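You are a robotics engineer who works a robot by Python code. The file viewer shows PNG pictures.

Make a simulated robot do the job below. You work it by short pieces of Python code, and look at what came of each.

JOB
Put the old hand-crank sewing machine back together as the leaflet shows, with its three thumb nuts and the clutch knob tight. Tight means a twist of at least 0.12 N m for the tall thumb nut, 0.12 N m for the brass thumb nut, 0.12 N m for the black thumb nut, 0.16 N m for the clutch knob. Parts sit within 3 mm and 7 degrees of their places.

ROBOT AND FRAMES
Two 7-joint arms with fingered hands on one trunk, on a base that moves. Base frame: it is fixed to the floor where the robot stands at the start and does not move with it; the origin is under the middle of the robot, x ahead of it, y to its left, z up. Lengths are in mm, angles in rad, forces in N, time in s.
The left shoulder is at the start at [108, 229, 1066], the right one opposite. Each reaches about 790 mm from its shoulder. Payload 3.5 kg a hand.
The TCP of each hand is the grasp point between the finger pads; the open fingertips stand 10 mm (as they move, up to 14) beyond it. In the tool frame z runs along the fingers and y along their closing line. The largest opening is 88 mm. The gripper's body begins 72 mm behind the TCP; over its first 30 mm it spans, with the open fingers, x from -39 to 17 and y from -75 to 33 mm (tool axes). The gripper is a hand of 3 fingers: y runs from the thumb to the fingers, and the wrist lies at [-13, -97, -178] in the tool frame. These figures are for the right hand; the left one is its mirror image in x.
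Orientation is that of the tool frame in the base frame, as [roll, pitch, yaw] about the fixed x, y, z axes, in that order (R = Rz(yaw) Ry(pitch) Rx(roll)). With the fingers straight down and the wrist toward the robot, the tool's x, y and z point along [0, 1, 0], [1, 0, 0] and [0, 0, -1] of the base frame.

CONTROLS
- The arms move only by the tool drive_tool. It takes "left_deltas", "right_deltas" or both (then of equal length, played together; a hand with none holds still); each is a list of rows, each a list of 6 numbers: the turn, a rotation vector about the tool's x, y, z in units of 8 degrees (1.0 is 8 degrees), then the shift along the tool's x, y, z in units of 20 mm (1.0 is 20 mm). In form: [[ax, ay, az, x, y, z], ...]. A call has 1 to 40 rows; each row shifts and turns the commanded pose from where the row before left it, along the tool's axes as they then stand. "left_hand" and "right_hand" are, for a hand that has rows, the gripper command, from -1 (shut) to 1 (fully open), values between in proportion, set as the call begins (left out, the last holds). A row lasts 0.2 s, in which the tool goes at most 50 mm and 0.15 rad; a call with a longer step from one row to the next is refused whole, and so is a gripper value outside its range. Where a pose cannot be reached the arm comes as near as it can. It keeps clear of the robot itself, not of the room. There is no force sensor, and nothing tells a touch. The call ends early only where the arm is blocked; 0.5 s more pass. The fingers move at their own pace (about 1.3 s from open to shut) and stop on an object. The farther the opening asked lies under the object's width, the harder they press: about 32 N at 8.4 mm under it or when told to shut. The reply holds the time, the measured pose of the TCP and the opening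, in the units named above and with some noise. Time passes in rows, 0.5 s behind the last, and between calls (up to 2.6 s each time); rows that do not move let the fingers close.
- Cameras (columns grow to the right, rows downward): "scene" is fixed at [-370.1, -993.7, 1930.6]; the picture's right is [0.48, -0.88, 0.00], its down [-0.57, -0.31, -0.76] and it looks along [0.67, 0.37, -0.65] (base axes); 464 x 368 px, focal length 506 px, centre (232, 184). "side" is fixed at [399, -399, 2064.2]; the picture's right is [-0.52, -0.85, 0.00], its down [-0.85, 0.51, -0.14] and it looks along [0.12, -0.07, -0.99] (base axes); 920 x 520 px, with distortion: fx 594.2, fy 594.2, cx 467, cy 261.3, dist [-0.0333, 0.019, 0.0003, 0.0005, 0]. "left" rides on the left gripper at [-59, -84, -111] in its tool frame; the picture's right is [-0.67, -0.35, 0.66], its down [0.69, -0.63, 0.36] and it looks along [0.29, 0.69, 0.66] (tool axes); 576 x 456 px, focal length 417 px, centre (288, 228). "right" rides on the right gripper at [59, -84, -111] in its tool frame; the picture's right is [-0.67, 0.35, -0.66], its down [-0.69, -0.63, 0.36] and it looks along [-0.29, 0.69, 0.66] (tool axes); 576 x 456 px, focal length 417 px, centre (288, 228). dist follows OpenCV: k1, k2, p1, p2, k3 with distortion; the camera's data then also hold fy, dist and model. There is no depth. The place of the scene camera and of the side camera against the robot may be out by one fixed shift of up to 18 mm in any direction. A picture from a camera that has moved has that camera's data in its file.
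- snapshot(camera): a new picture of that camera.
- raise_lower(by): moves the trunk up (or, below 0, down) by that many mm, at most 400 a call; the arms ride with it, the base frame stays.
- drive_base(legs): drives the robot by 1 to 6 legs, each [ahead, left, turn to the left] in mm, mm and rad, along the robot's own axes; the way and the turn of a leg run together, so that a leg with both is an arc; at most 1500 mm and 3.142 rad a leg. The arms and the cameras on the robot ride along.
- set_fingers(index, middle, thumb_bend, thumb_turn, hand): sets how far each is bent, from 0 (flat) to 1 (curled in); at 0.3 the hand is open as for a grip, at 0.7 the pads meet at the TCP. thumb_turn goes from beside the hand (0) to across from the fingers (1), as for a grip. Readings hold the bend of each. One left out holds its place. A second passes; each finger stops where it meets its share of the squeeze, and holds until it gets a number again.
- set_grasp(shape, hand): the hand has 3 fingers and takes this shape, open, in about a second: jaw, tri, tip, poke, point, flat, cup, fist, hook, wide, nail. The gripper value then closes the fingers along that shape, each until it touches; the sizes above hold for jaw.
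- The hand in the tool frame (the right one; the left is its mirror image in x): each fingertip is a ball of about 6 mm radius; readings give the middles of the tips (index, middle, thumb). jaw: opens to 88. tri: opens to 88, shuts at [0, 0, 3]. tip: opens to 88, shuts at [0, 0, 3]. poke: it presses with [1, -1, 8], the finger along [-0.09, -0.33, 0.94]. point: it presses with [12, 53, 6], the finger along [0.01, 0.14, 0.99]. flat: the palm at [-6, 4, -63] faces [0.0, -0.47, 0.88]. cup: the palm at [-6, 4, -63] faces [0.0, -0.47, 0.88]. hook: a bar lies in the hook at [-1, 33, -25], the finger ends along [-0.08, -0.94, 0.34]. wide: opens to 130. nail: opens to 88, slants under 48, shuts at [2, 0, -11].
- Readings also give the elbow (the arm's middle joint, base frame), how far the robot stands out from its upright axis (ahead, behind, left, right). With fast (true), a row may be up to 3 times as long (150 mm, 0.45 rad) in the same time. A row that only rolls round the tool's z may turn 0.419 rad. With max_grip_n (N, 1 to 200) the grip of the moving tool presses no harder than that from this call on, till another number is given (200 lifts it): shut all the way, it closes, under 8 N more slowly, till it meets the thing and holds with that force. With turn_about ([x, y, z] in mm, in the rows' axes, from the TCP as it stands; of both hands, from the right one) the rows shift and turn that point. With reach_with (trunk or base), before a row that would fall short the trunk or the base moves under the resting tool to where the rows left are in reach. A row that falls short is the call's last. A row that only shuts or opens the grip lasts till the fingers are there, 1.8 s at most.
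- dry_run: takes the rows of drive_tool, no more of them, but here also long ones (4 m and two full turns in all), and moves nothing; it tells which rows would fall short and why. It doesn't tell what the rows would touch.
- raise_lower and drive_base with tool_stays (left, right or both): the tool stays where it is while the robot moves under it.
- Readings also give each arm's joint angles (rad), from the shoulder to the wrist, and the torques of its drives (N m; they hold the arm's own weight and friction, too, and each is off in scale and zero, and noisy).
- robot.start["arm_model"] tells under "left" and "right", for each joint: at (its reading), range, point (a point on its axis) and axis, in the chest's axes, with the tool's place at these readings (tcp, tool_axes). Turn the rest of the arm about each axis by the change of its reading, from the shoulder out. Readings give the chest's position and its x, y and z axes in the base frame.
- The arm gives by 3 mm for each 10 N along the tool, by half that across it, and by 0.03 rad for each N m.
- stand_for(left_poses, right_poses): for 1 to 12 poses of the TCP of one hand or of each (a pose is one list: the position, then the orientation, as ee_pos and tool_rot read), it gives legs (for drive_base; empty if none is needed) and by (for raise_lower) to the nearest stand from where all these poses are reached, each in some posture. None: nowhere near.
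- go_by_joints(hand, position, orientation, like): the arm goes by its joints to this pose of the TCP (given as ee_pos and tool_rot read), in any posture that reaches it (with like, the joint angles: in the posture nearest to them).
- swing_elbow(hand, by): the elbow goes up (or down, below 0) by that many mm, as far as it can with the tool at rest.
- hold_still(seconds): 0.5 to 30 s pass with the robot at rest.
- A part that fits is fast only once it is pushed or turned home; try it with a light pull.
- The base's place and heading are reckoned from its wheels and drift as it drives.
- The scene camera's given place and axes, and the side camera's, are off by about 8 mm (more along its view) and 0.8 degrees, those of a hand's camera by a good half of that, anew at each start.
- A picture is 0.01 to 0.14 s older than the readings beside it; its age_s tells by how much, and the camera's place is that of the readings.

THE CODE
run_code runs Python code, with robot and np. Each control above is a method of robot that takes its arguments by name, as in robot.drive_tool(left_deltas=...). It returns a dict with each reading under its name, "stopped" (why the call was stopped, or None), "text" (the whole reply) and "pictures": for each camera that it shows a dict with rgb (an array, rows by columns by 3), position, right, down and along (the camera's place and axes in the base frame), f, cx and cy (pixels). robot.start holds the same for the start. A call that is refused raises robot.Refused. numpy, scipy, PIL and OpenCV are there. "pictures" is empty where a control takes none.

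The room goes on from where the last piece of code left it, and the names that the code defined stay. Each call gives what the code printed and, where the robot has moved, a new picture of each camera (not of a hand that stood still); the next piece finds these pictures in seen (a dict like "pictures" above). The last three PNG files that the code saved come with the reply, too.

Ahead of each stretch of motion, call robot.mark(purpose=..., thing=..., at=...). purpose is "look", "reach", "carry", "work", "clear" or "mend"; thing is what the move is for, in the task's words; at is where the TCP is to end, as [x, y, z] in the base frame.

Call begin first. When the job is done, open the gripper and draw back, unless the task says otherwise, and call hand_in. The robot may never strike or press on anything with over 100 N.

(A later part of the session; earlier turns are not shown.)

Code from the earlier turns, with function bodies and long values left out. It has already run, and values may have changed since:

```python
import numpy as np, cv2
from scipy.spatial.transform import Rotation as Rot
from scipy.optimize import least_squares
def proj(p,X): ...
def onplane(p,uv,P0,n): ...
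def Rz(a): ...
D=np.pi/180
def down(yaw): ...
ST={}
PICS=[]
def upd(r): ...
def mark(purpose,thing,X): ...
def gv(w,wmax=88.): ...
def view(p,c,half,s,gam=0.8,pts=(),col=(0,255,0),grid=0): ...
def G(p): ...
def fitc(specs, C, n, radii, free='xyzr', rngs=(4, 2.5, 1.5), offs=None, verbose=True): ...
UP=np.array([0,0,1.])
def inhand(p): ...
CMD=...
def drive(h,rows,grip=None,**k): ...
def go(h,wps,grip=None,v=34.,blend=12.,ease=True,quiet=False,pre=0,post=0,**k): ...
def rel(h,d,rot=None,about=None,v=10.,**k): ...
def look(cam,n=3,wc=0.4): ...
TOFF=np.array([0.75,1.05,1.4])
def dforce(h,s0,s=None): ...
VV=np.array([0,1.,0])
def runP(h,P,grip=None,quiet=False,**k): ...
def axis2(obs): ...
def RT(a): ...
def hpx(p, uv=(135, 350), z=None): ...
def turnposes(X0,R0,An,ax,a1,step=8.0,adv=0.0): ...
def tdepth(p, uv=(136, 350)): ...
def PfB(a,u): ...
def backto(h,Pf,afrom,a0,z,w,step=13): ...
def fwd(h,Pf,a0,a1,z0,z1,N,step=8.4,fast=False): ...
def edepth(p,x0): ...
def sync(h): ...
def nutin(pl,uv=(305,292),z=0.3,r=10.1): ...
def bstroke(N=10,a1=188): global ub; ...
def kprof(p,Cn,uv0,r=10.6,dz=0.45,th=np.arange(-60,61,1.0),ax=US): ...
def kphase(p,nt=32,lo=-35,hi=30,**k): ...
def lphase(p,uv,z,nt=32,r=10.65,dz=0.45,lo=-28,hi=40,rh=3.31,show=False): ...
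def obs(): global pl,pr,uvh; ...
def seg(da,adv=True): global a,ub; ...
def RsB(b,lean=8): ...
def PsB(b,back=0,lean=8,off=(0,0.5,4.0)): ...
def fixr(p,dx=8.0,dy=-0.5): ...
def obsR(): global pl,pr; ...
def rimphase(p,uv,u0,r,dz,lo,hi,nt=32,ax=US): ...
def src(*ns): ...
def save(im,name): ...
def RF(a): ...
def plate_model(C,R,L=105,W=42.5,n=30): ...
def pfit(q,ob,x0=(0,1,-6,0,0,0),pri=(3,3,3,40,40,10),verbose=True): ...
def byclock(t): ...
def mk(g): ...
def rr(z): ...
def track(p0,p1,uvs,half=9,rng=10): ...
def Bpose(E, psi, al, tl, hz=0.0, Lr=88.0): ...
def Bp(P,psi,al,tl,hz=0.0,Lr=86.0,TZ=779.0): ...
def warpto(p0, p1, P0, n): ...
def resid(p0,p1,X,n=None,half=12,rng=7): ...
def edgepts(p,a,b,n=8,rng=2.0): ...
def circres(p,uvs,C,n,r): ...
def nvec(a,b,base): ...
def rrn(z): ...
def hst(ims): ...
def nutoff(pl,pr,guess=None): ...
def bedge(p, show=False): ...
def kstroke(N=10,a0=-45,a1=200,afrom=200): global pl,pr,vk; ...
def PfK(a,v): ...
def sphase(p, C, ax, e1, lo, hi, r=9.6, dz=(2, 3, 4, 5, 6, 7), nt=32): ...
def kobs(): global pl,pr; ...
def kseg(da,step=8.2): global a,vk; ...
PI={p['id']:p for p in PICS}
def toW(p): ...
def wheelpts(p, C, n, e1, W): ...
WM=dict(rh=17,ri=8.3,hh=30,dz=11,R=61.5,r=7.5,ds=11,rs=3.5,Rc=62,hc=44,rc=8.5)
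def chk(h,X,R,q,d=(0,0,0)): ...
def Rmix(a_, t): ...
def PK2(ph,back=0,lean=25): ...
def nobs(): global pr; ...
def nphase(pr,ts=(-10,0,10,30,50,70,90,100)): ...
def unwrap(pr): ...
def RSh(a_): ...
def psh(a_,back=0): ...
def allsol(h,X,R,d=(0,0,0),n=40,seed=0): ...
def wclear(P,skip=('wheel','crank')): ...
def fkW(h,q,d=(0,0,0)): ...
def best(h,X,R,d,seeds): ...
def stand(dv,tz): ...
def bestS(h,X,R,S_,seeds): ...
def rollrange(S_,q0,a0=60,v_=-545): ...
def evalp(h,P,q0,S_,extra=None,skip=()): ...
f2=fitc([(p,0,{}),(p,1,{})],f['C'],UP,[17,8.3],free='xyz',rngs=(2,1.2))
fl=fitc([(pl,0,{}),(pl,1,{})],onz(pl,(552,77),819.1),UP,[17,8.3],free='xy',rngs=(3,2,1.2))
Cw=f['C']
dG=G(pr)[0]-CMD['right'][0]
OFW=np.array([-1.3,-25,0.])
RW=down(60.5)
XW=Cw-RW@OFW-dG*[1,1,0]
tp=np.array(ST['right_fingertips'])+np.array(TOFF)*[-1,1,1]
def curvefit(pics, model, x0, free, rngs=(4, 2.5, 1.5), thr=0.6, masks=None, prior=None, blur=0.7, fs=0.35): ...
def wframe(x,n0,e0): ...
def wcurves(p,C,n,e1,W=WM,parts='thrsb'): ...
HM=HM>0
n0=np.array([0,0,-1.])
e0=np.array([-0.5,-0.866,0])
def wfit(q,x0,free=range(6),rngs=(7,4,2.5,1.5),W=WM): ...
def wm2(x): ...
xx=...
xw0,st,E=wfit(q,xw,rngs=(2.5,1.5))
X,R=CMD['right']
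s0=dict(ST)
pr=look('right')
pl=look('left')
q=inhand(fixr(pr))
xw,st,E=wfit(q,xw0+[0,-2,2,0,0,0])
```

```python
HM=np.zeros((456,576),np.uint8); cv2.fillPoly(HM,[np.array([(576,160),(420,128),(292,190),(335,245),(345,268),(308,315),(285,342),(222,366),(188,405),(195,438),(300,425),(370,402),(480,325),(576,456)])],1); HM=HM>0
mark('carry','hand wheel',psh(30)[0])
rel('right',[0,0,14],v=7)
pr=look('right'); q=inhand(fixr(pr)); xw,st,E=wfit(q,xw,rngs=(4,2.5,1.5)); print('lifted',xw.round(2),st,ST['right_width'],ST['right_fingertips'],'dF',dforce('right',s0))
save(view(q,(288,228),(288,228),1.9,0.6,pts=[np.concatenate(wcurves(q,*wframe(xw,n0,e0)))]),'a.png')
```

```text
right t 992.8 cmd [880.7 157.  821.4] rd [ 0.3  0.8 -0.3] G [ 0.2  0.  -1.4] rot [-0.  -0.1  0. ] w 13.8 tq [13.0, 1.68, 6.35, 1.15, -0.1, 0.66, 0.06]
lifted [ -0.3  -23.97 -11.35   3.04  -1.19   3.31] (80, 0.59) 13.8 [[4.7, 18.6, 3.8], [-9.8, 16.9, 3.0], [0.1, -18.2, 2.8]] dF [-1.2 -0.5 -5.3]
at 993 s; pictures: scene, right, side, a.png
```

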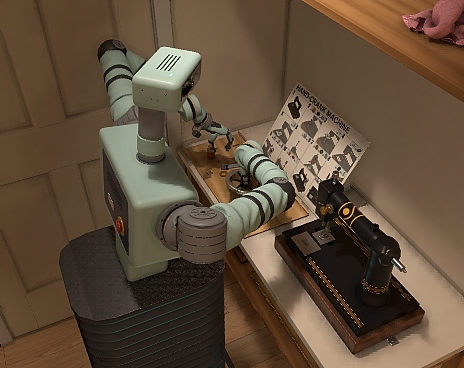

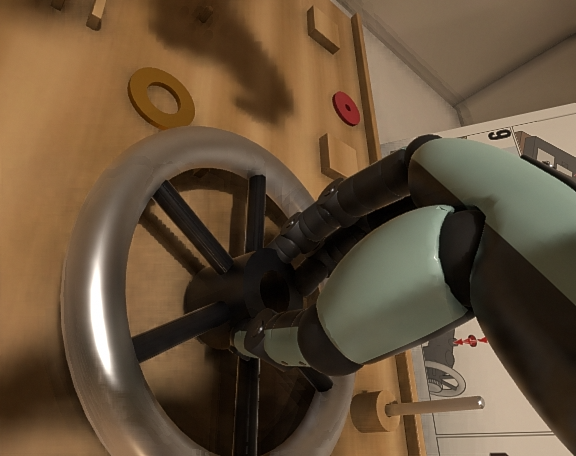

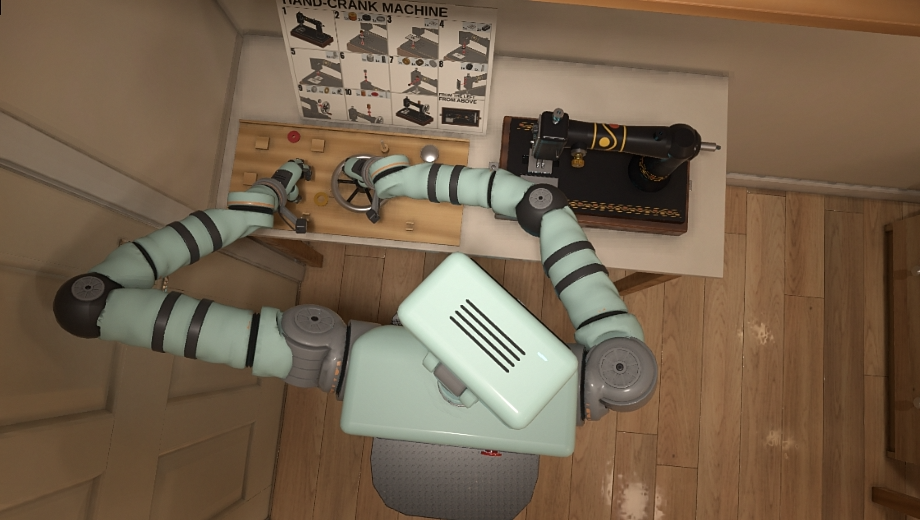

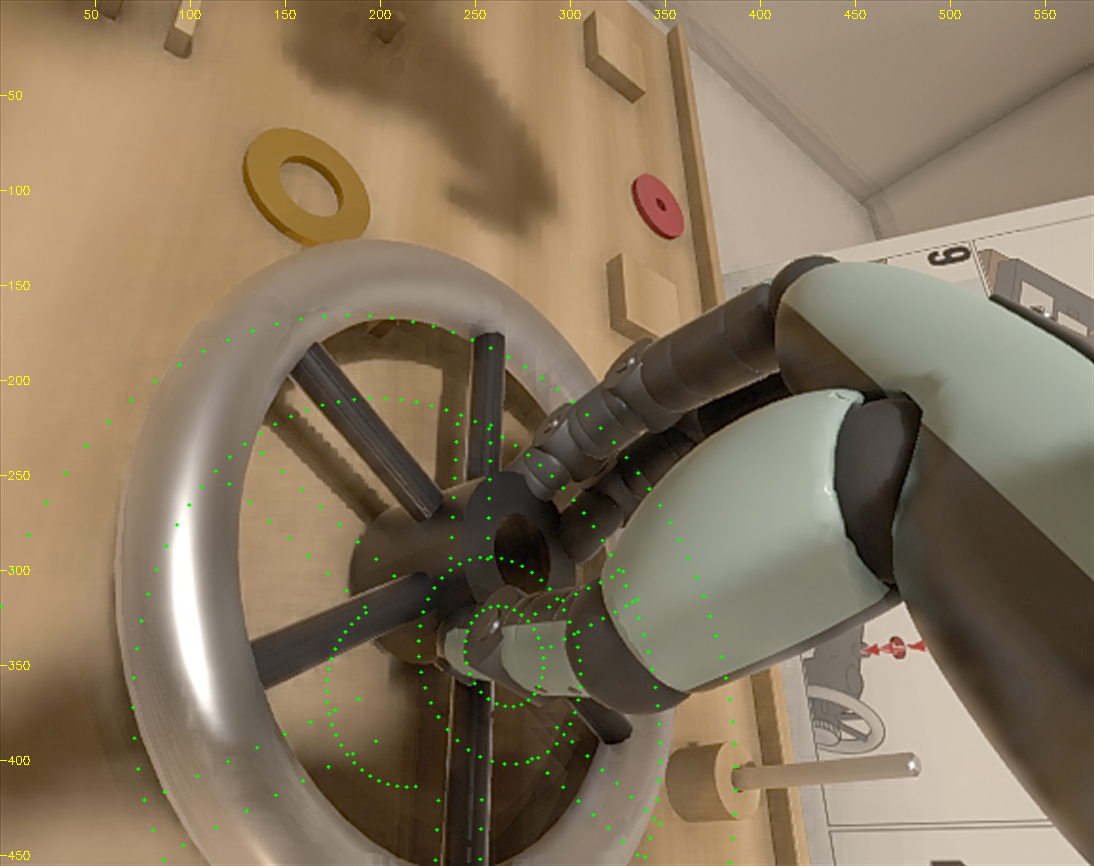

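```python
HM2=np.zeros((456,576),np.uint8); cv2.fillPoly(HM2,[np.array([(576,160),(420,128),(320,180),(268,245),(280,268),(300,300),(258,308),(228,335),(240,360),(310,372),(360,378),(480,325),(576,456)])],1); HM2=HM2>0
C0=onplane(q,(274,291),np.array([0,0,2.]),UP); print(C0)
x,st,E=curvefit([q],lambda x,k:wcurves(q,*wframe(x,n0,e0)),np.r_[C0,1.4,0.8,2],range(6),rngs=(9,6,4,2.5,1.5),masks=[HM2]); print(x.round(2),st)
Xg,Rg=G(pr)[:2]; print('hub top W',Xg+Rg@x[:3])
pl=look('left')
fl=fitc([(pl,0,{}),(pl,1,{})],np.array([881,158,819.1]),UP,[17,8.3],free='xy',rngs=(6,3,2,1.2),verbose=False); print(fl['C'])
save(hst([view(q,(288,228),(288,228),1.9,0.6,pts=[np.concatenate(wcurves(q,*wframe(x,n0,e0)))]),view(pl,(466,125),(110,114),3.8,0.6)]),'a.png')
```

```text
[-0.68  3.72  2.  ]
[ 1.18  0.04 -2.78  4.65  9.67  1.74] (205, 0.29)
hub top W [879.84 157.87 823.68]
[880.59 158.52 819.1 ]
at 993 s; pictures: a.png
```

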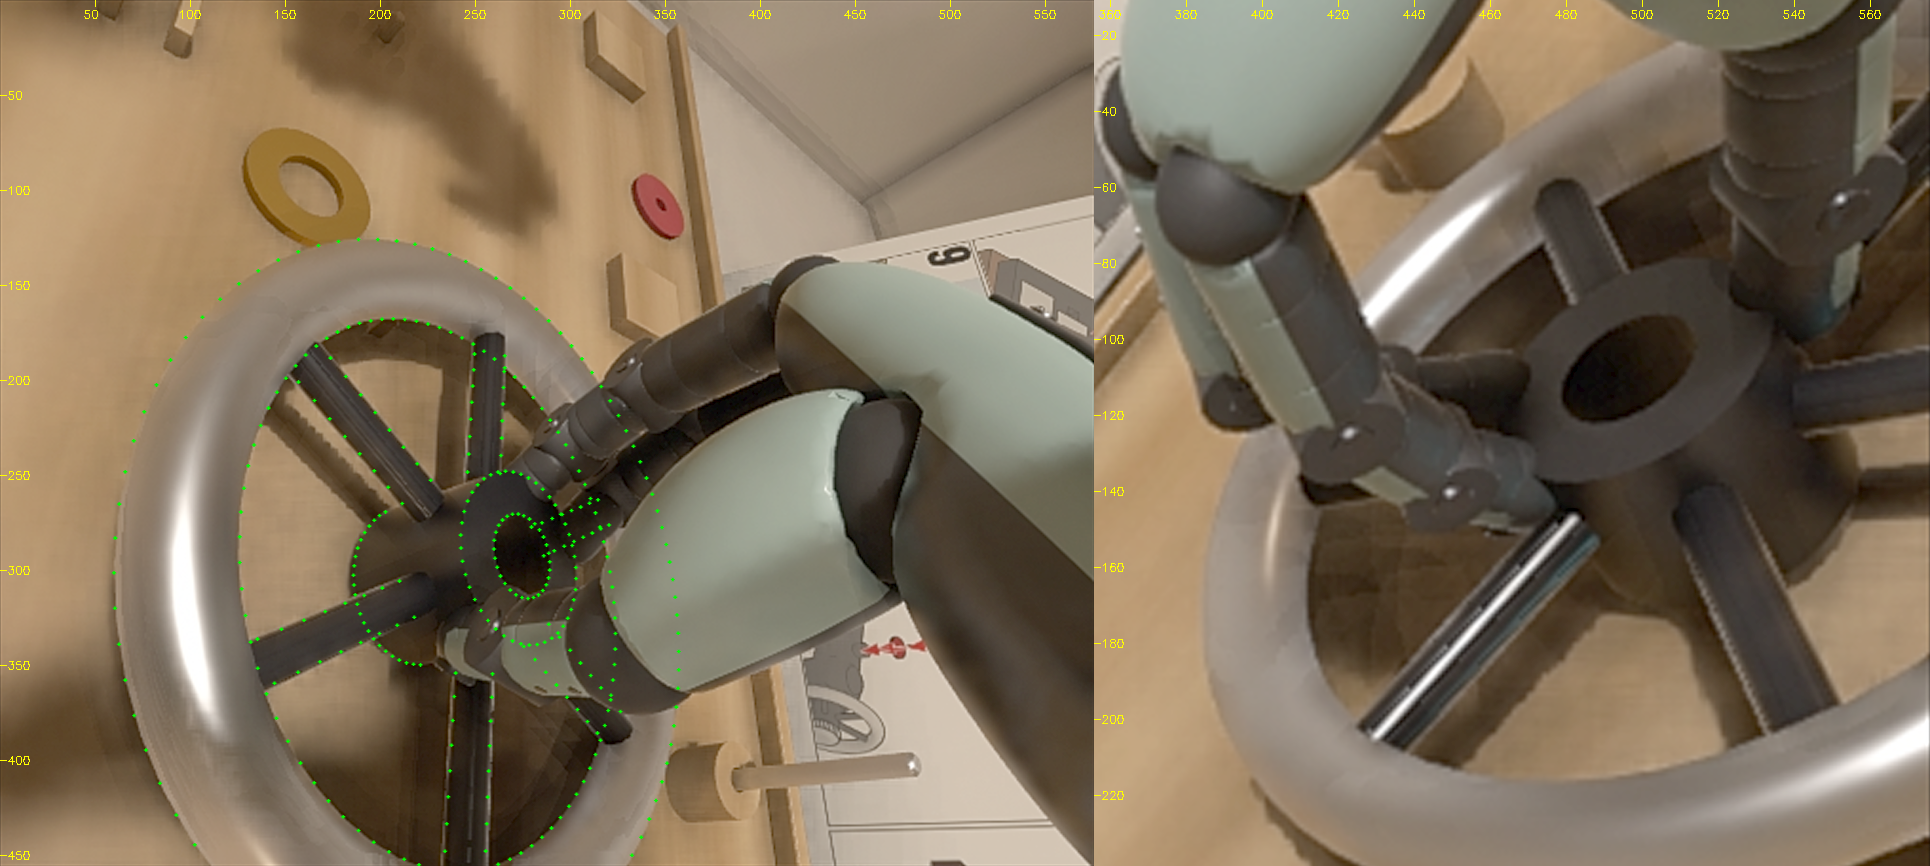

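```python
Ls=[p for p in PICS if p['cam']=='left'][-5:]; Rs=[p for p in PICS if p['cam']=='right'][-4:]
print([(p['id'],p['st']['clock']) for p in Ls+Rs])
def topview(p,u0,u1,v0,v1,z,s=5,gam=0.5):
    uu,vv=np.meshgrid(np.arange(u1,u0,-1/s),np.arange(v1,v0,-1/s),indexing='ij'); u=proj(p,np.c_[uu.ravel(),vv.ravel(),np.full(uu.size,z)]).reshape(uu.shape+(2,)).astype(np.float32)
    im=(255*(cv2.remap(p['rgb'],u[...,0],u[...,1],cv2.INTER_CUBIC)/255.)**gam).astype(np.uint8)
    for a_ in range(int(np.ceil(u0/20))*20,int(u1),20): y_=int((u1-a_)*s); cv2.line(im,(0,y_),(8,y_),(255,255,0),1); cv2.putText(im,str(a_),(9,y_+4),0,0.38,(255,255,0),1)
    for a_ in range(int(np.ceil(v0/20))*20,int(v1),20): x_=int((v1-a_)*s); cv2.line(im,(x_,0),(x_,8),(255,255,0),1); cv2.putText(im,str(a_),(x_-10,20),0,0.38,(255,255,0),1)
    return im
save(hst([topview(p,840,950,110,220,795.5) for p in (Ls[0],fixr(Rs[0]),PI[79])]),'a.png')
qc=inhand(fixr(Rs[2])); qo=inhand(fixr(Rs[1]))
save(hst([view(qc,(335,205),(60,50),7,0.45),view(q,(305,235),(60,50),7,0.45)]),'b.png')
```

```text
[(583, 970.1), (595, 987.5), (597, 989.8), (599, 991.6), (601, 992.8), (594, 987.5), (596, 989.8), (598, 991.6), (600, 992.8)]
at 993 s; pictures: a.png, b.png
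```

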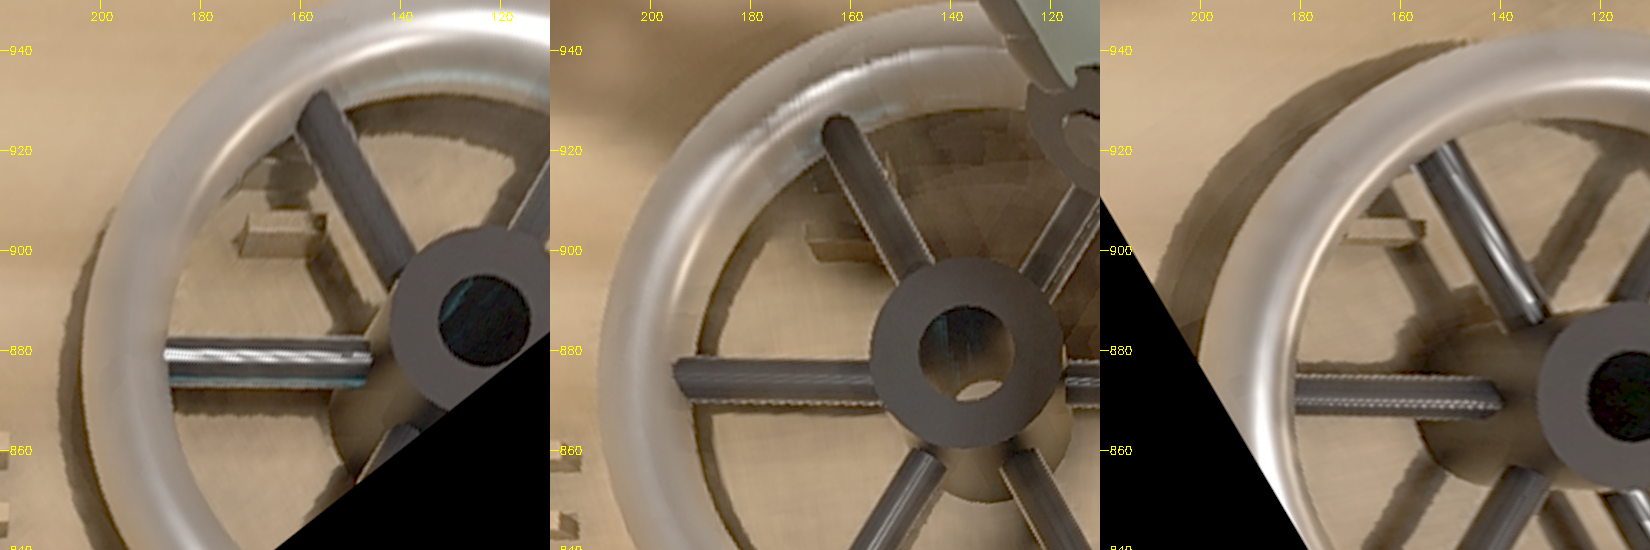

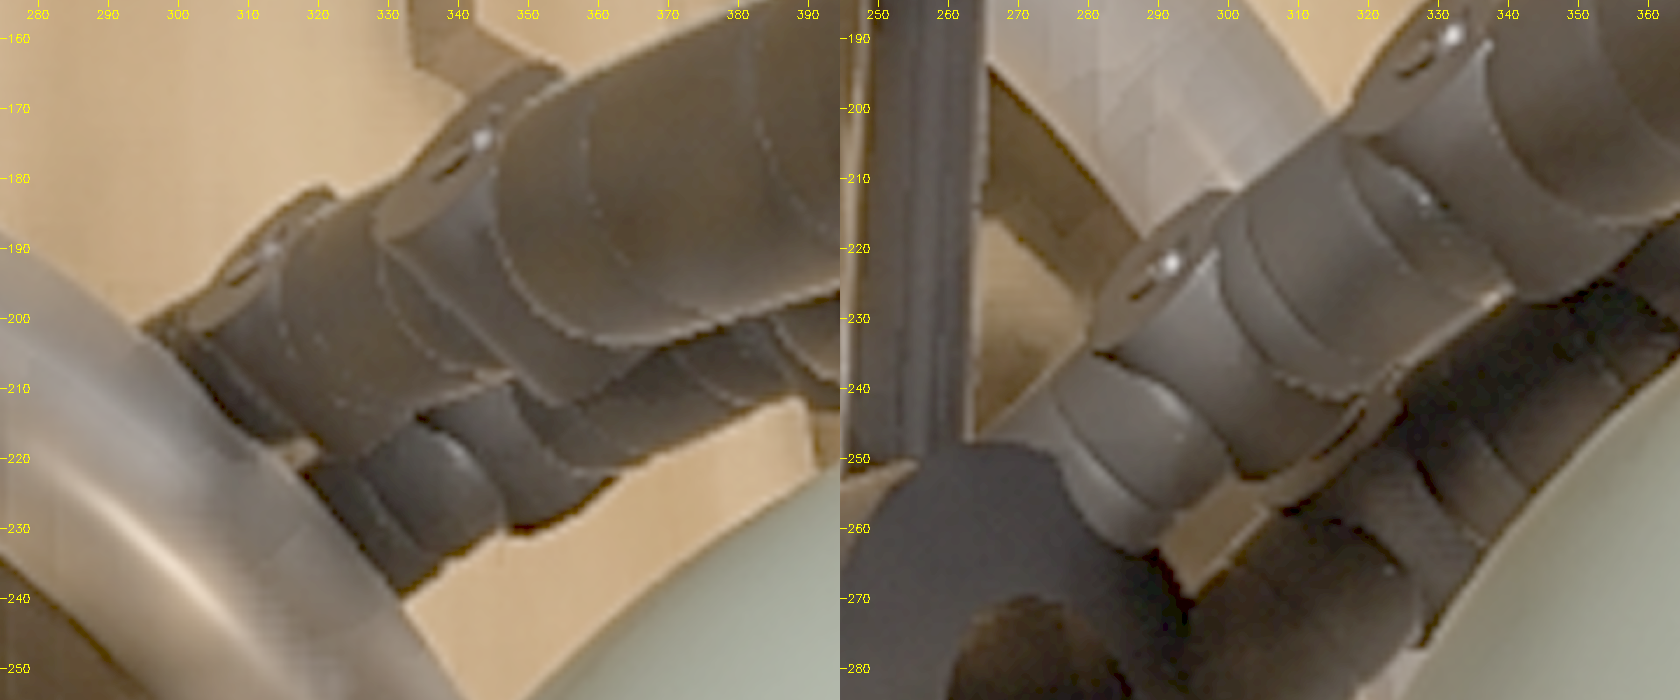

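```python
HM=HM2
xw=x.copy(); s0=dict(ST)
def wobs(tag=''):
    global pr,q,xw
    pr=look('right'); q=inhand(fixr(pr)); xw,st,E=wfit(q,xw,rngs=(6,4,2.5,1.5)); tp=np.array(ST['right_fingertips'])+np.array(TOFF)*[-1,1,1]
    C,n,e1=wframe(xw,n0,e0); print(tag,ST['clock'],xw.round(2),st,'depths',(-(tp-C)@n).round(1),'w',ST['right_width'],ST['right_fingertips'])
wobs('start')
rel('right',[0,0,12],v=7); wobs('lifted'); print(dforce('right',s0))
upd(robot.hold_still(seconds=1.0)); wobs('held')
save(view(q,(288,228),(288,228),1.9,0.6,pts=[np.concatenate(wcurves(q,*wframe(xw,n0,e0)))]),'a.png')
```

```text
start 992.8 [ 1.19  0.05 -2.76  4.6   9.65  1.62] (213, 0.31) depths [6.8 3.7 7.9] w 13.8 [[4.7, 18.6, 3.8], [-9.8, 16.9, 3.0], [0.1, -18.2, 2.8]]
right t 994.1 cmd [880.7 157.  833.4] rd [-0.  -0.3 -0.2] G [ 1.6 -0.6  0.8] rot [-0.1  0.1 -0. ] w 12.3 tq [14.45, 2.26, 7.46, 0.66, -0.27, 0.77, 0.07]
lifted 994.1 [ 2.    0.68 -3.07  3.93  9.71  0.89] (225, 0.3) depths [8.4 4.9 8.2] w 12.3 [[6.0, 19.6, 4.9], [-10.6, 16.1, 3.9], [0.0, -16.7, 3.2]]
[-0.7  0.3 -3.4]
held 995.1 [ 2.65  0.66 -3.26  3.57  8.8   2.77] (222, 0.31) depths [8.8 4.8 8.4] w 12.8 [[6.0, 20.4, 5.1], [-10.7, 15.1, 3.3], [1.1, -17.2, 3.2]]
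at 995 s; pictures: scene, right, side, a.png
```

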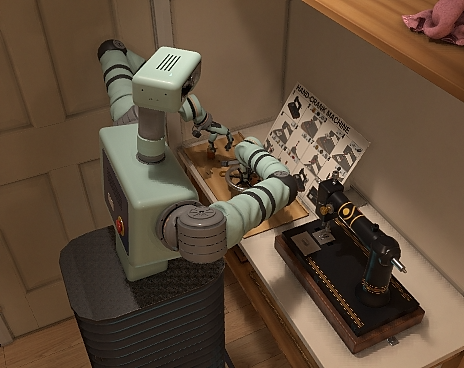

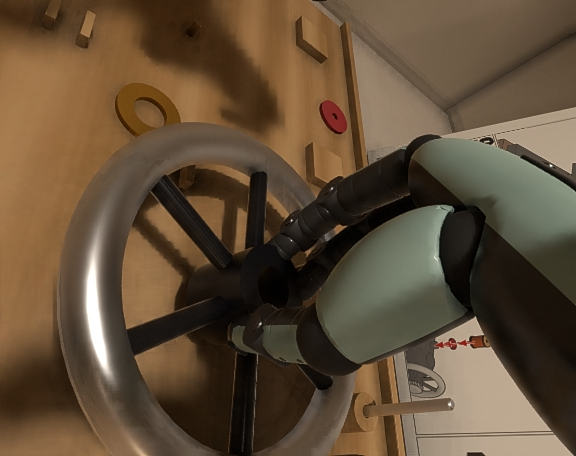

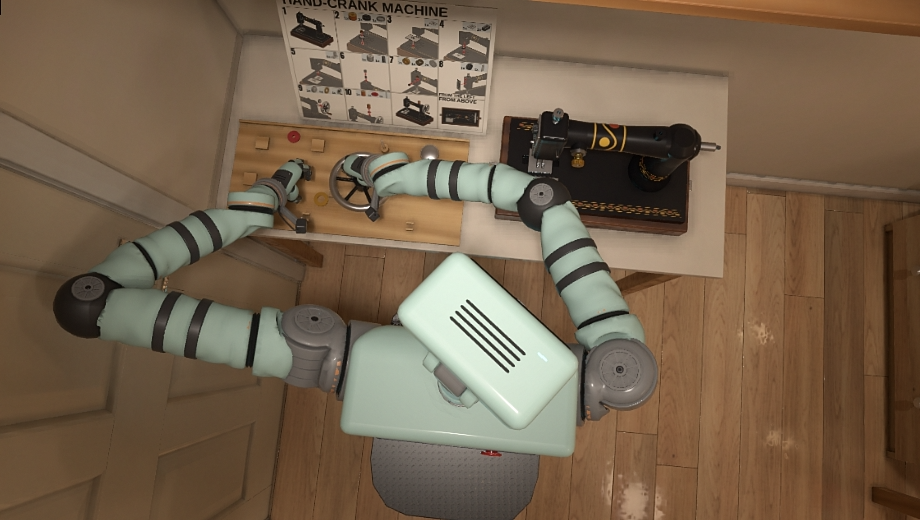

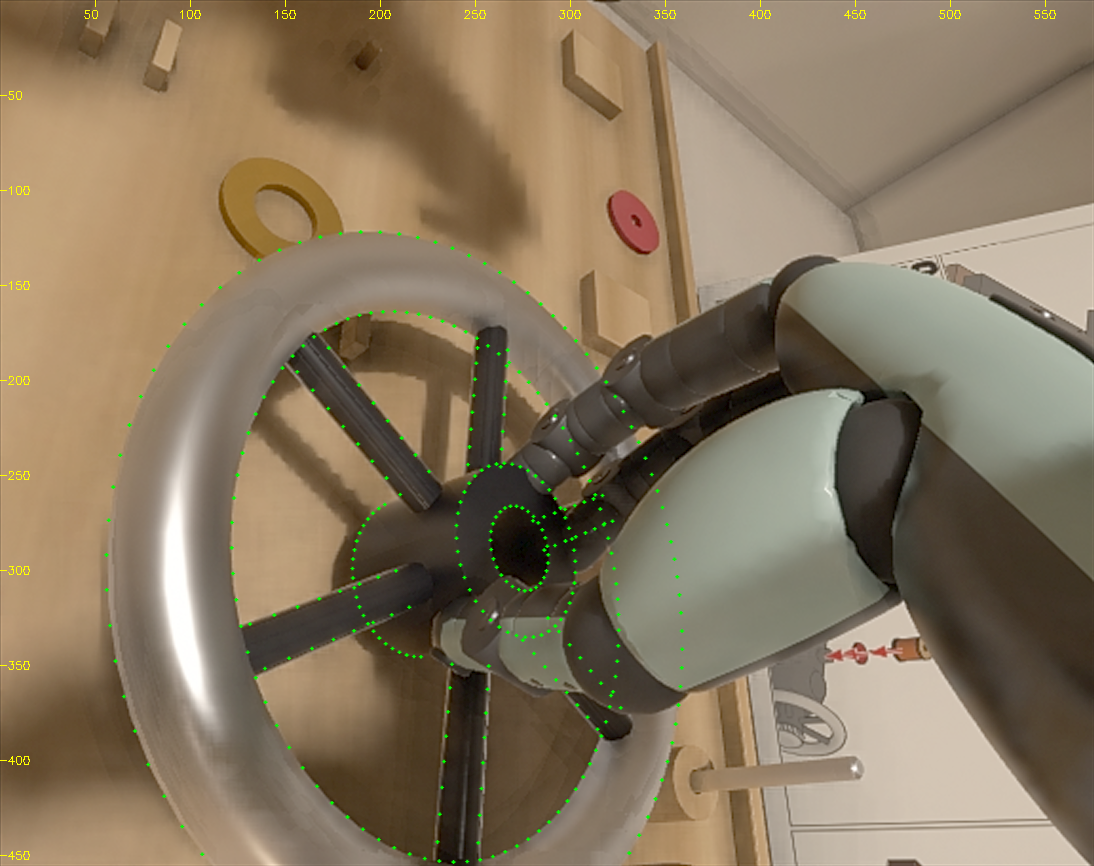

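```python
upd(robot.hold_still(seconds=1.5)); wobs('held')
print(ST['right_bend'])
save(view(q,(270,290),(110,100),4.5,0.5,pts=[np.concatenate(wcurves(q,*wframe(xw,n0,e0)))]),'a.png')
```

```text
held 996.6 [ 3.98  0.3  -3.08  3.72 10.03  0.3 ] (236, 0.34) depths [8.2 5.3 8. ] w 12.7 [[7.0, 18.9, 4.7], [-7.5, 15.7, 4.2], [1.1, -17.2, 3.2]]
[0.57, 0.61, 0.63, 1.0]
at 997 s; pictures: scene, side, a.png
```

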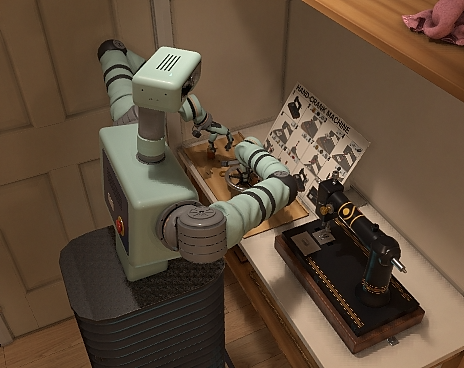

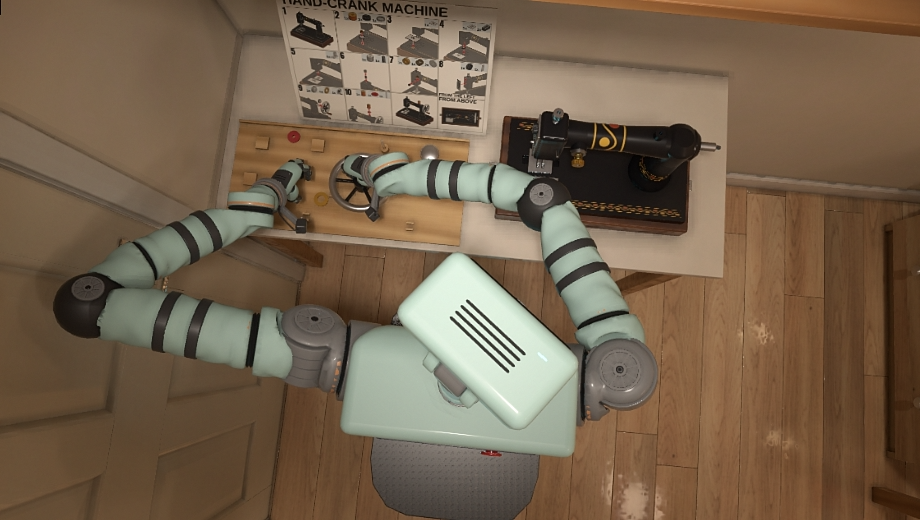

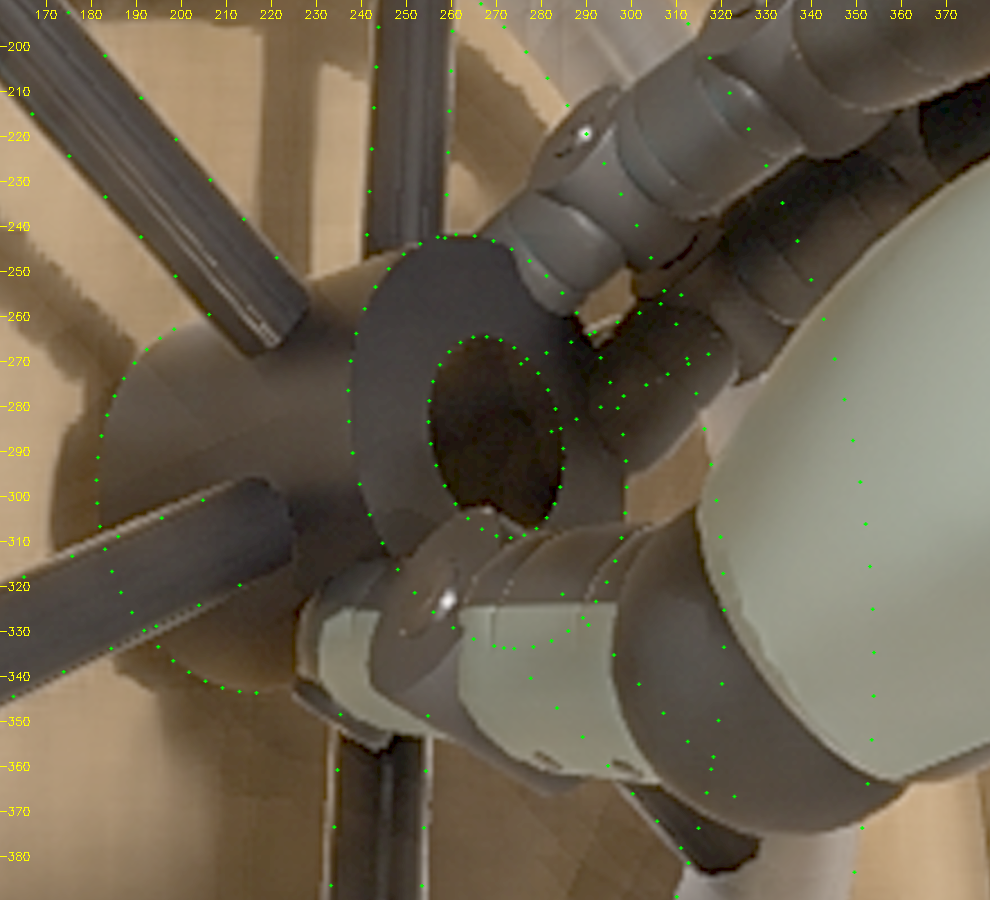

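```python
mark('mend','hand wheel',(874,148,820))
X0,R0=CMD['right']; Rl=R0@Rot.from_rotvec(np.array([-2.3,-9.2,0])*D).as_matrix(); off=xw[:3]+[0.4,0,0]
Xd=np.array([873.5,147,820.6])-Rl@off
go('right',[(Xd+[0,0,5],Rl),(Xd,Rl)],v=9,blend=3); wobs('down')
drive('right',[[0]*6],grip=gv(48,130)); print(sync('right'),ST['right_width'])
X0,R0=CMD['right']
go('right',[(X0+[0,0,8],R0),((873.5,147,838),RW)],v=12)
upd(robot.set_grasp(shape='tip',hand='right')); print(ST['right_width'],ST['right_fingertips'],sync('right'))
pr=look('right'); q=inhand(fixr(pr)); pl=look('left')
HM3=np.zeros((456,576),np.uint8); cv2.fillPoly(HM3,[np.array([(576,160),(420,128),(292,190),(300,225),(335,262),(308,315),(285,342),(222,366),(180,405),(195,445),(300,430),(370,402),(480,325),(576,456)])],1); HM3=HM3>0; HM=HM3
xw=np.array([0,0,17,1.4,0.8,1]); xw,st,E=wfit(q,xw,rngs=(9,6,4,2.5,1.5)); print(xw.round(2),st)
save(view(q,(288,228),(288,228),1.9,0.6,pts=[np.concatenate(wcurves(q,*wframe(xw,n0,e0)))]),'a.png')
```

```text
right t 998.7 cmd [877.6 144.5 818.3] rd [ 0.2 -0.5  0.4] G [ 1.1 -1.6 -0.2] rot [-0.1 -0.   0. ] w 13.7 tq [13.57, 2.09, 6.69, 0.82, -0.43, 0.35, 0.12]
     elb [ 789. -211. 1090.] q [ 1.58 -0.05 -1.6   1.23  1.04 -0.94  1.1 ]
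down 998.7 [ 5.27  0.13 -3.35  2.98  9.07  4.89] (234, 0.27) depths [9.  4.6 9. ] w 13.7 [[6.3, 18.5, 5.2], [-8.4, 15.0, 3.0], [4.3, -18.3, 3.9]]
(array([-0.1, -0.7,  0.2]), array([0., 0., 0.])) 49.2
right t 1002.3 cmd [873.5 147.  838. ] rd [0.6 0.5 0.1] G [-0.2  0.2  2. ] rot [ 0.   0.1 -0.1] w 48.6 tq [12.06, 3.21, 5.26, 0.53, -0.17, 0.33, 0.03]
     elb [ 797. -218. 1100.] q [ 1.6  -0.01 -1.54  1.2   1.27 -0.87  0.94]
85.8 [[1.4, 48.0, 2.1], [-7.9, -2.5, -36.1], [0.3, -49.8, 1.1]] (array([-0.1,  0. ,  0.1]), array([0., 0., 0.]))
[-0.7  -0.77 17.57  1.73  0.95  4.1 ] (240, 0.27)
at 1003 s; pictures: scene, right, side, a.png
```

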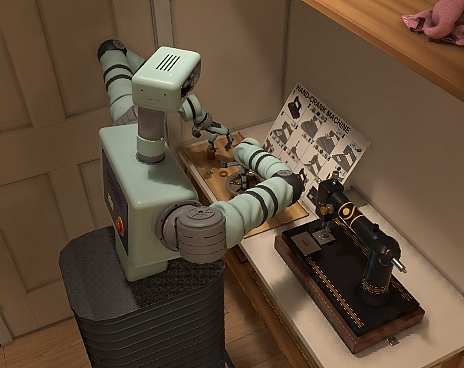

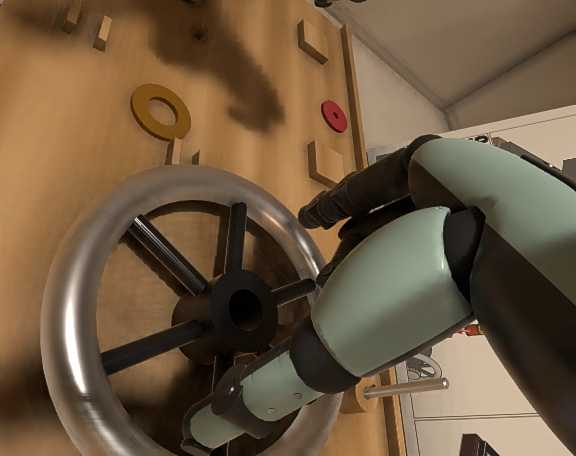

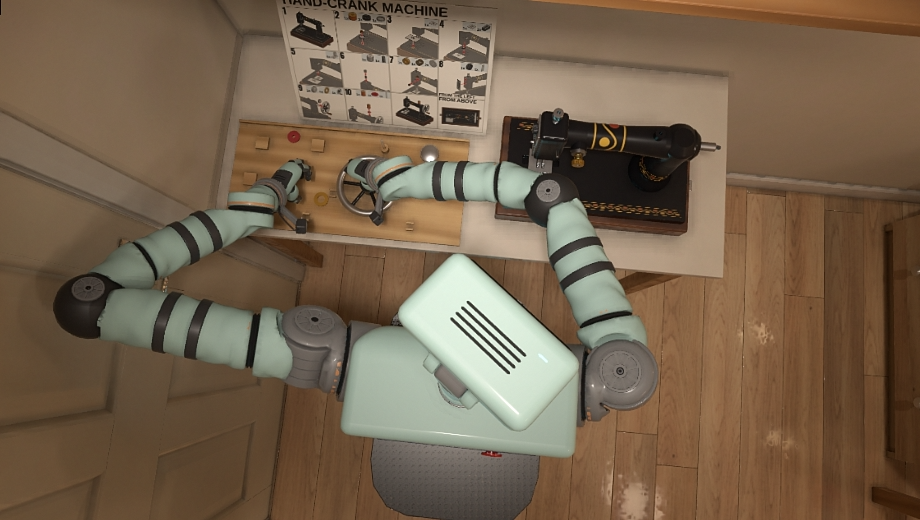

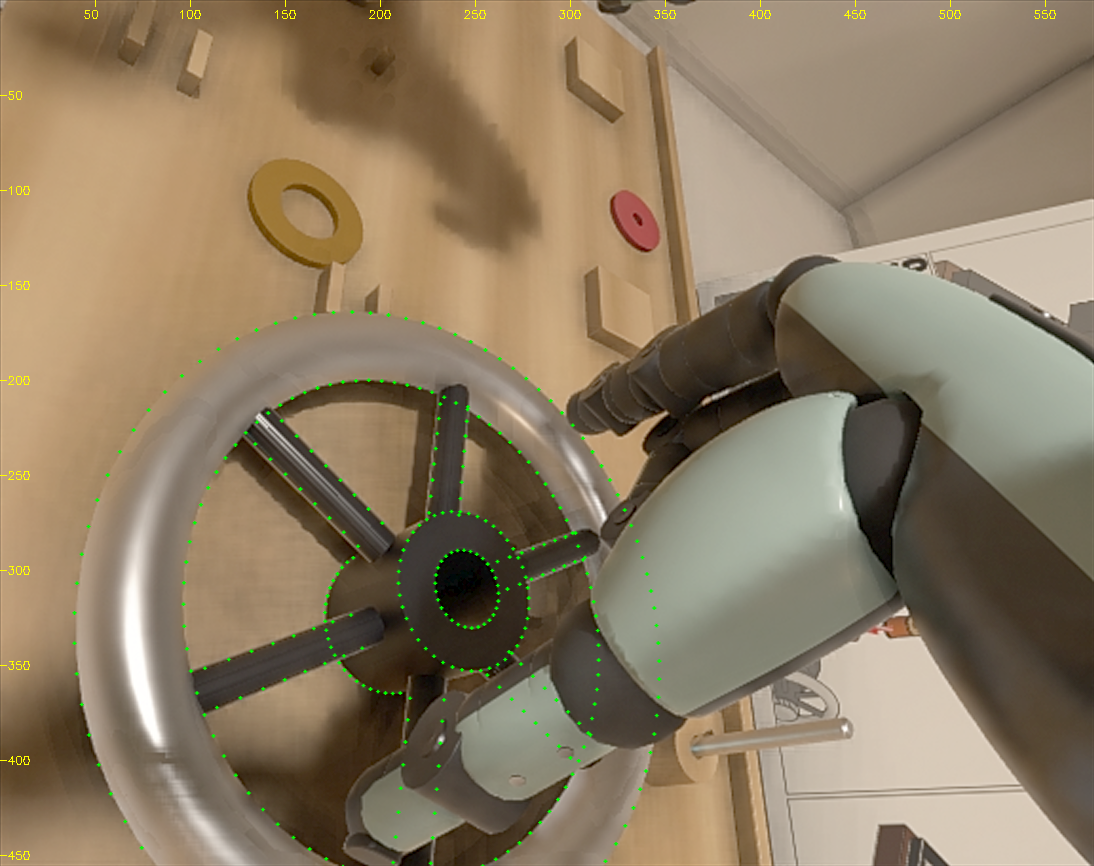

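```python
mark('reach','hand wheel',(873,146,813))
X0,R0=CMD['right']; Cw=X0+R0@xw[:3]; R1_=R0@Rz(3.6*D); X1=Cw-R1_@np.array([-0.6,1.0,-7.8]); X1[:2]+=0
print(X1)
go('right',[(X1+[0,0,14],R1_),(X1,R1_)],grip=gv(46),v=6,pre=1,blend=4)
xw=np.array([-0.6,1,-7.8,1.7,0.9,0.5]); HM=HM2; wobs('in')
save(view(q,(270,290),(110,100),4.5,0.5,pts=[np.concatenate(wcurves(q,*wframe(xw,n0,e0)))]),'a.png')
```

```text
[872.62 145.5  812.75]
right t 1006.2 cmd [872.6 145.5 812.8] rd [ 0.1 -0.1  0.6] G [-0.3 -0.5 -0.1] rot [-0.2  0.3  0.3] w 46.8 tq [11.92, 2.57, 5.04, 0.8, -0.18, 0.21, 0.1]
     elb [ 789. -215. 1085.] q [ 1.56 -0.04 -1.57  1.17  1.19 -0.87  1.02]
in 1006.2 [-0.49  2.28 -7.88  1.35  0.63  0.47] (182, 0.27) depths [ 12.5 -30.   13.2] w 46.8 [[0.2, 28.8, 3.9], [-8.2, -2.6, -39.3], [0.1, -29.4, 3.2]]
at 1006 s; pictures: scene, right, side, a.png
```

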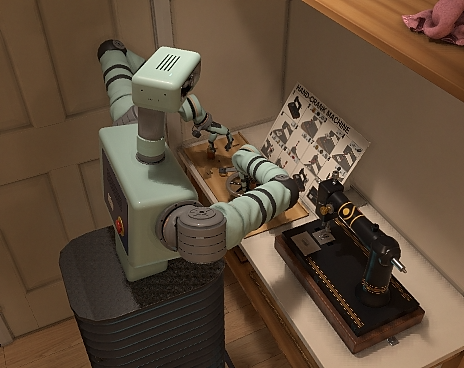

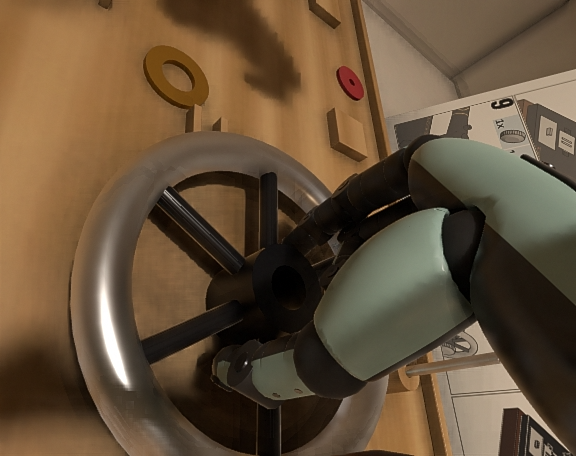

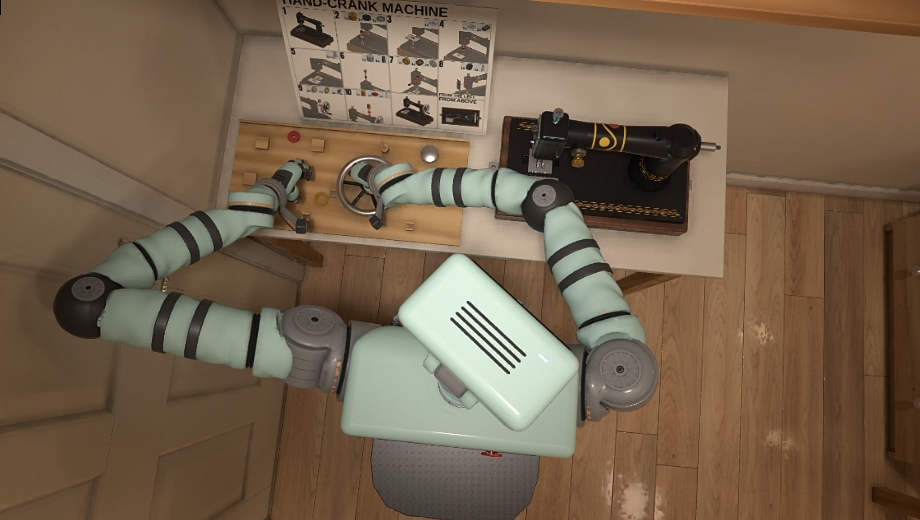

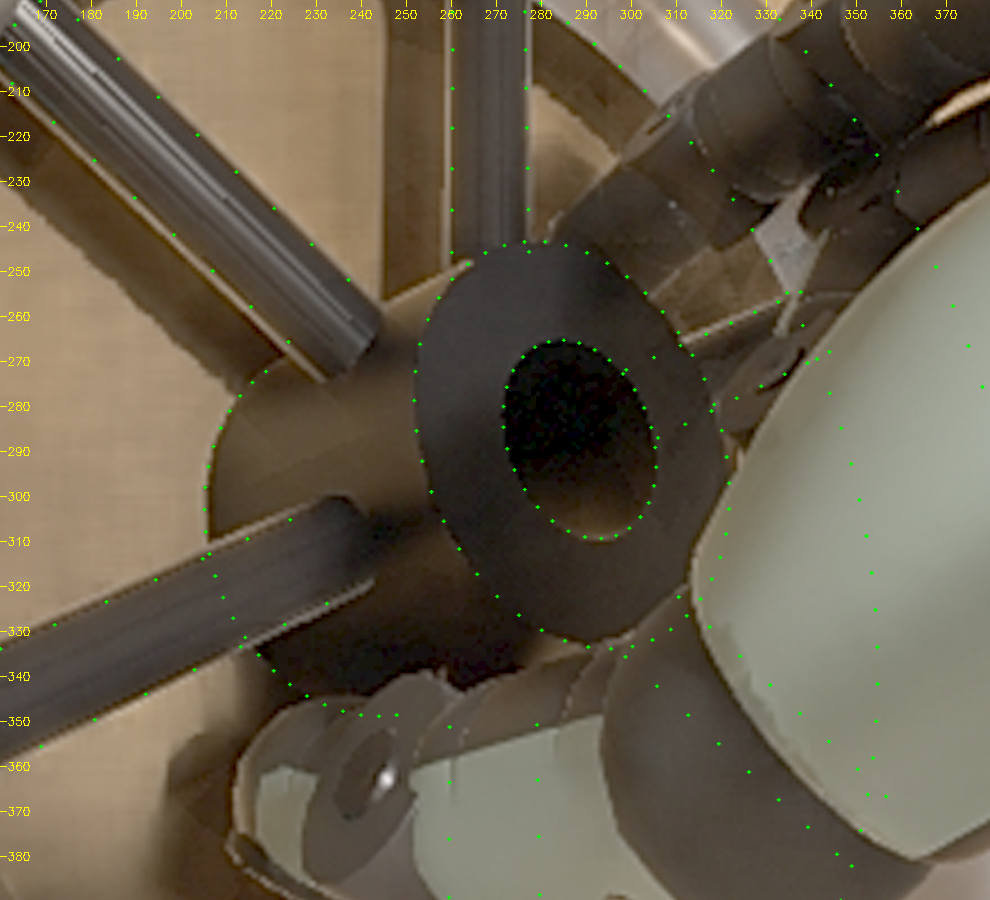

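```python
drive('right',[[0]*6],grip=-1,max_grip_n=22); print(sync('right')); wobs('shut'); s0=dict(ST)
mark('carry','hand wheel',psh(30)[0])
rel('right',[0,0,15],v=7); wobs('lifted')
upd(robot.hold_still(seconds=1.5)); wobs('held'); print(dforce('right',s0))
save(view(q,(270,290),(110,100),4.5,0.5,pts=[np.concatenate(wcurves(q,*wframe(xw,n0,e0)))]),'a.png')
```

```text
(array([ 0.3,  0.3, -0.5]), array([ 0., -0.,  0.]))
shut 1008.1 [ 2.33  2.55 -8.09  1.38  0.59  0.9 ] (175, 0.27) depths [ 12.4 -34.2  11.4] w 28.2 [[8.6, 20.6, 3.3], [-7.2, -3.4, -43.7], [0.7, -15.5, 1.5]]
right t 1009.4 cmd [873.  145.8 827.3] rd [-0.9 -0.7  0.3] G [ 0.5 -0.3  1.1] rot [-0.2  0.3  0.2] w 22.9 tq [15.1, 2.47, 8.01, 1.31, -0.45, 0.67, 0.03]
lifted 1009.4 [-0.82  0.43 -7.37  2.57  4.98  4.12] (95, 0.62) depths [ 10.6 -40.   12. ] w 22.9 [[-0.8, 20.9, 2.8], [-8.1, -2.4, -48.3], [5.3, -15.9, 2.2]]
held 1010.9 [-1.68  1.36 -6.69 -0.2   8.71  1.13] (117, 0.25) depths [ 10.9 -40.8  11.2] w 22.8 [[-0.8, 20.9, 2.8], [-8.1, -2.4, -48.3], [2.1, -16.8, 2.9]]
[-1.1  1.8 -7.8]
at 1011 s; pictures: scene, right, side, a.png
```

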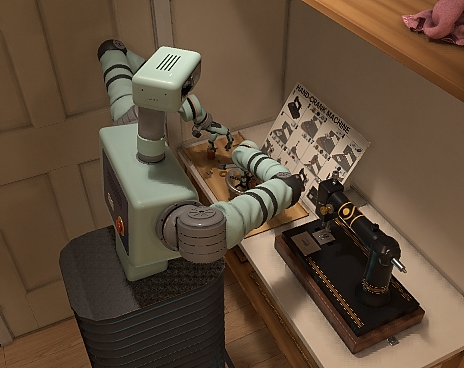

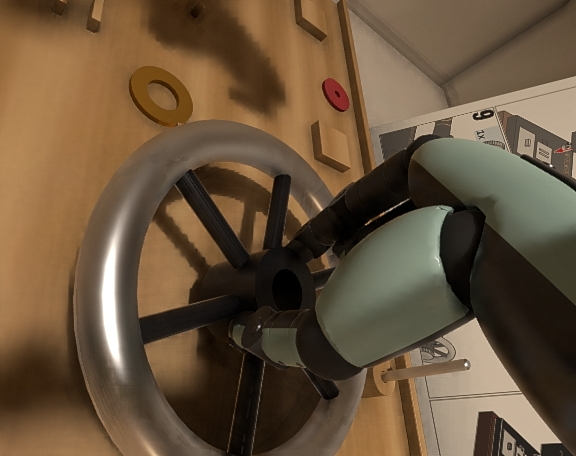

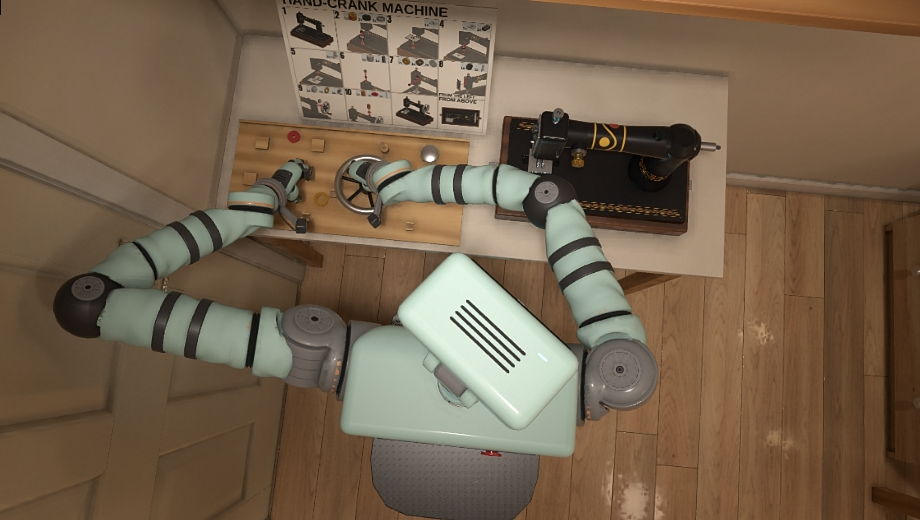

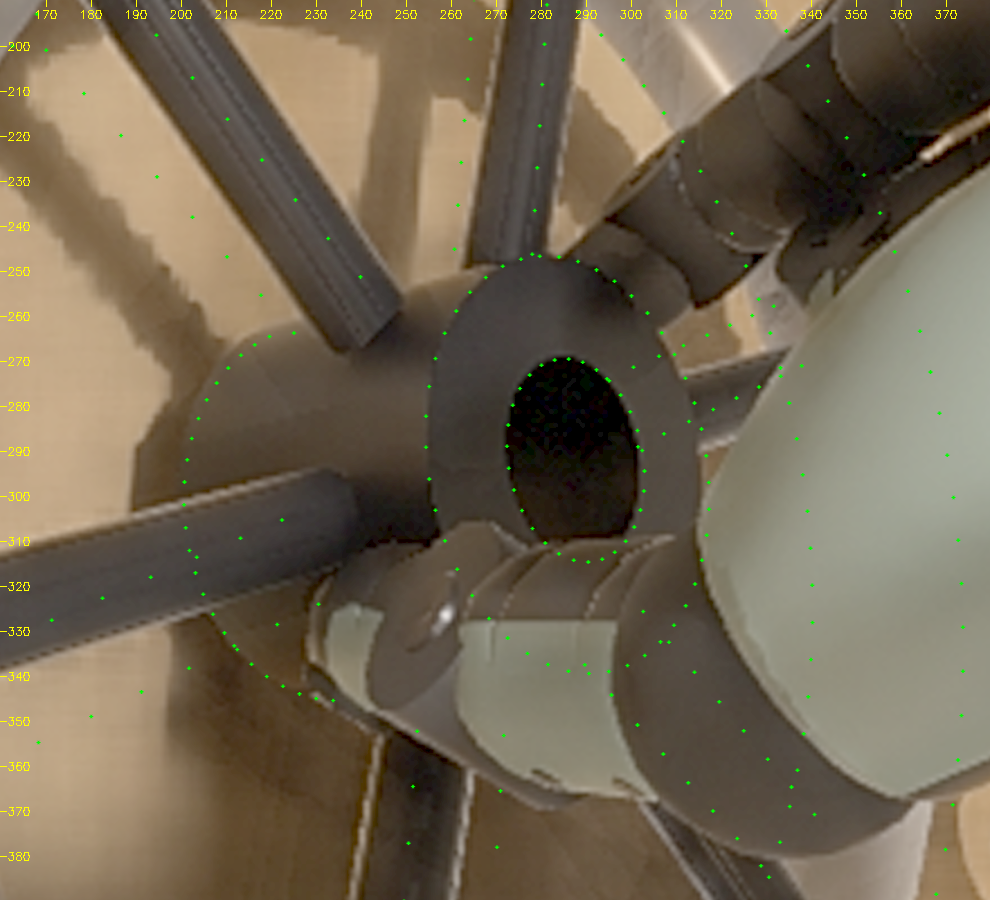

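```python
def wfitm(q,x0,dzs=(-10,-5,0,5,10),dys=(-5,0,5),dxs=(0,)):
    b=None
    for dz in dzs:
        for dy in dys:
            for dx in dxs:
                x,st,E=wfit(q,np.array(x0)+[0,0,0,dx,dy,dz],rngs=(8,5,3,1.5)); sc_=st[0]/(0.3+st[1])
                if b is None or sc_>b[0]: b=(sc_,x,st)
    return b[1],b[2]
Rs=[p for p in PICS if p['cam']=='right'][-3:]; ims=[]
for p in Rs:
    q=inhand(fixr(p)); x,st=wfitm(q,[-1,1,-7,1,5,0]); print(p['st']['clock'],x.round(2),st); ims.append(view(q,(225,285),(170,170),1.9,0.55,pts=[np.concatenate(wcurves(q,*wframe(x,n0,e0)))]))
xw=x
save(hst(ims),'a.png'); pl=look('left'); save(view(pl,(466,125),(110,114),3.8,0.6),'b.png')
```

```text
1008.1 [ 2.32  2.54 -8.03  1.38  0.72 -6.65] (209, 0.27)
1009.4 [-0.08  0.85 -6.61 -0.37 11.63 13.87] (205, 0.3)
1010.9 [-1.36  1.28 -6.59  0.44 10.28  7.08] (202, 0.3)
at 1011 s; pictures: a.png, b.png
```

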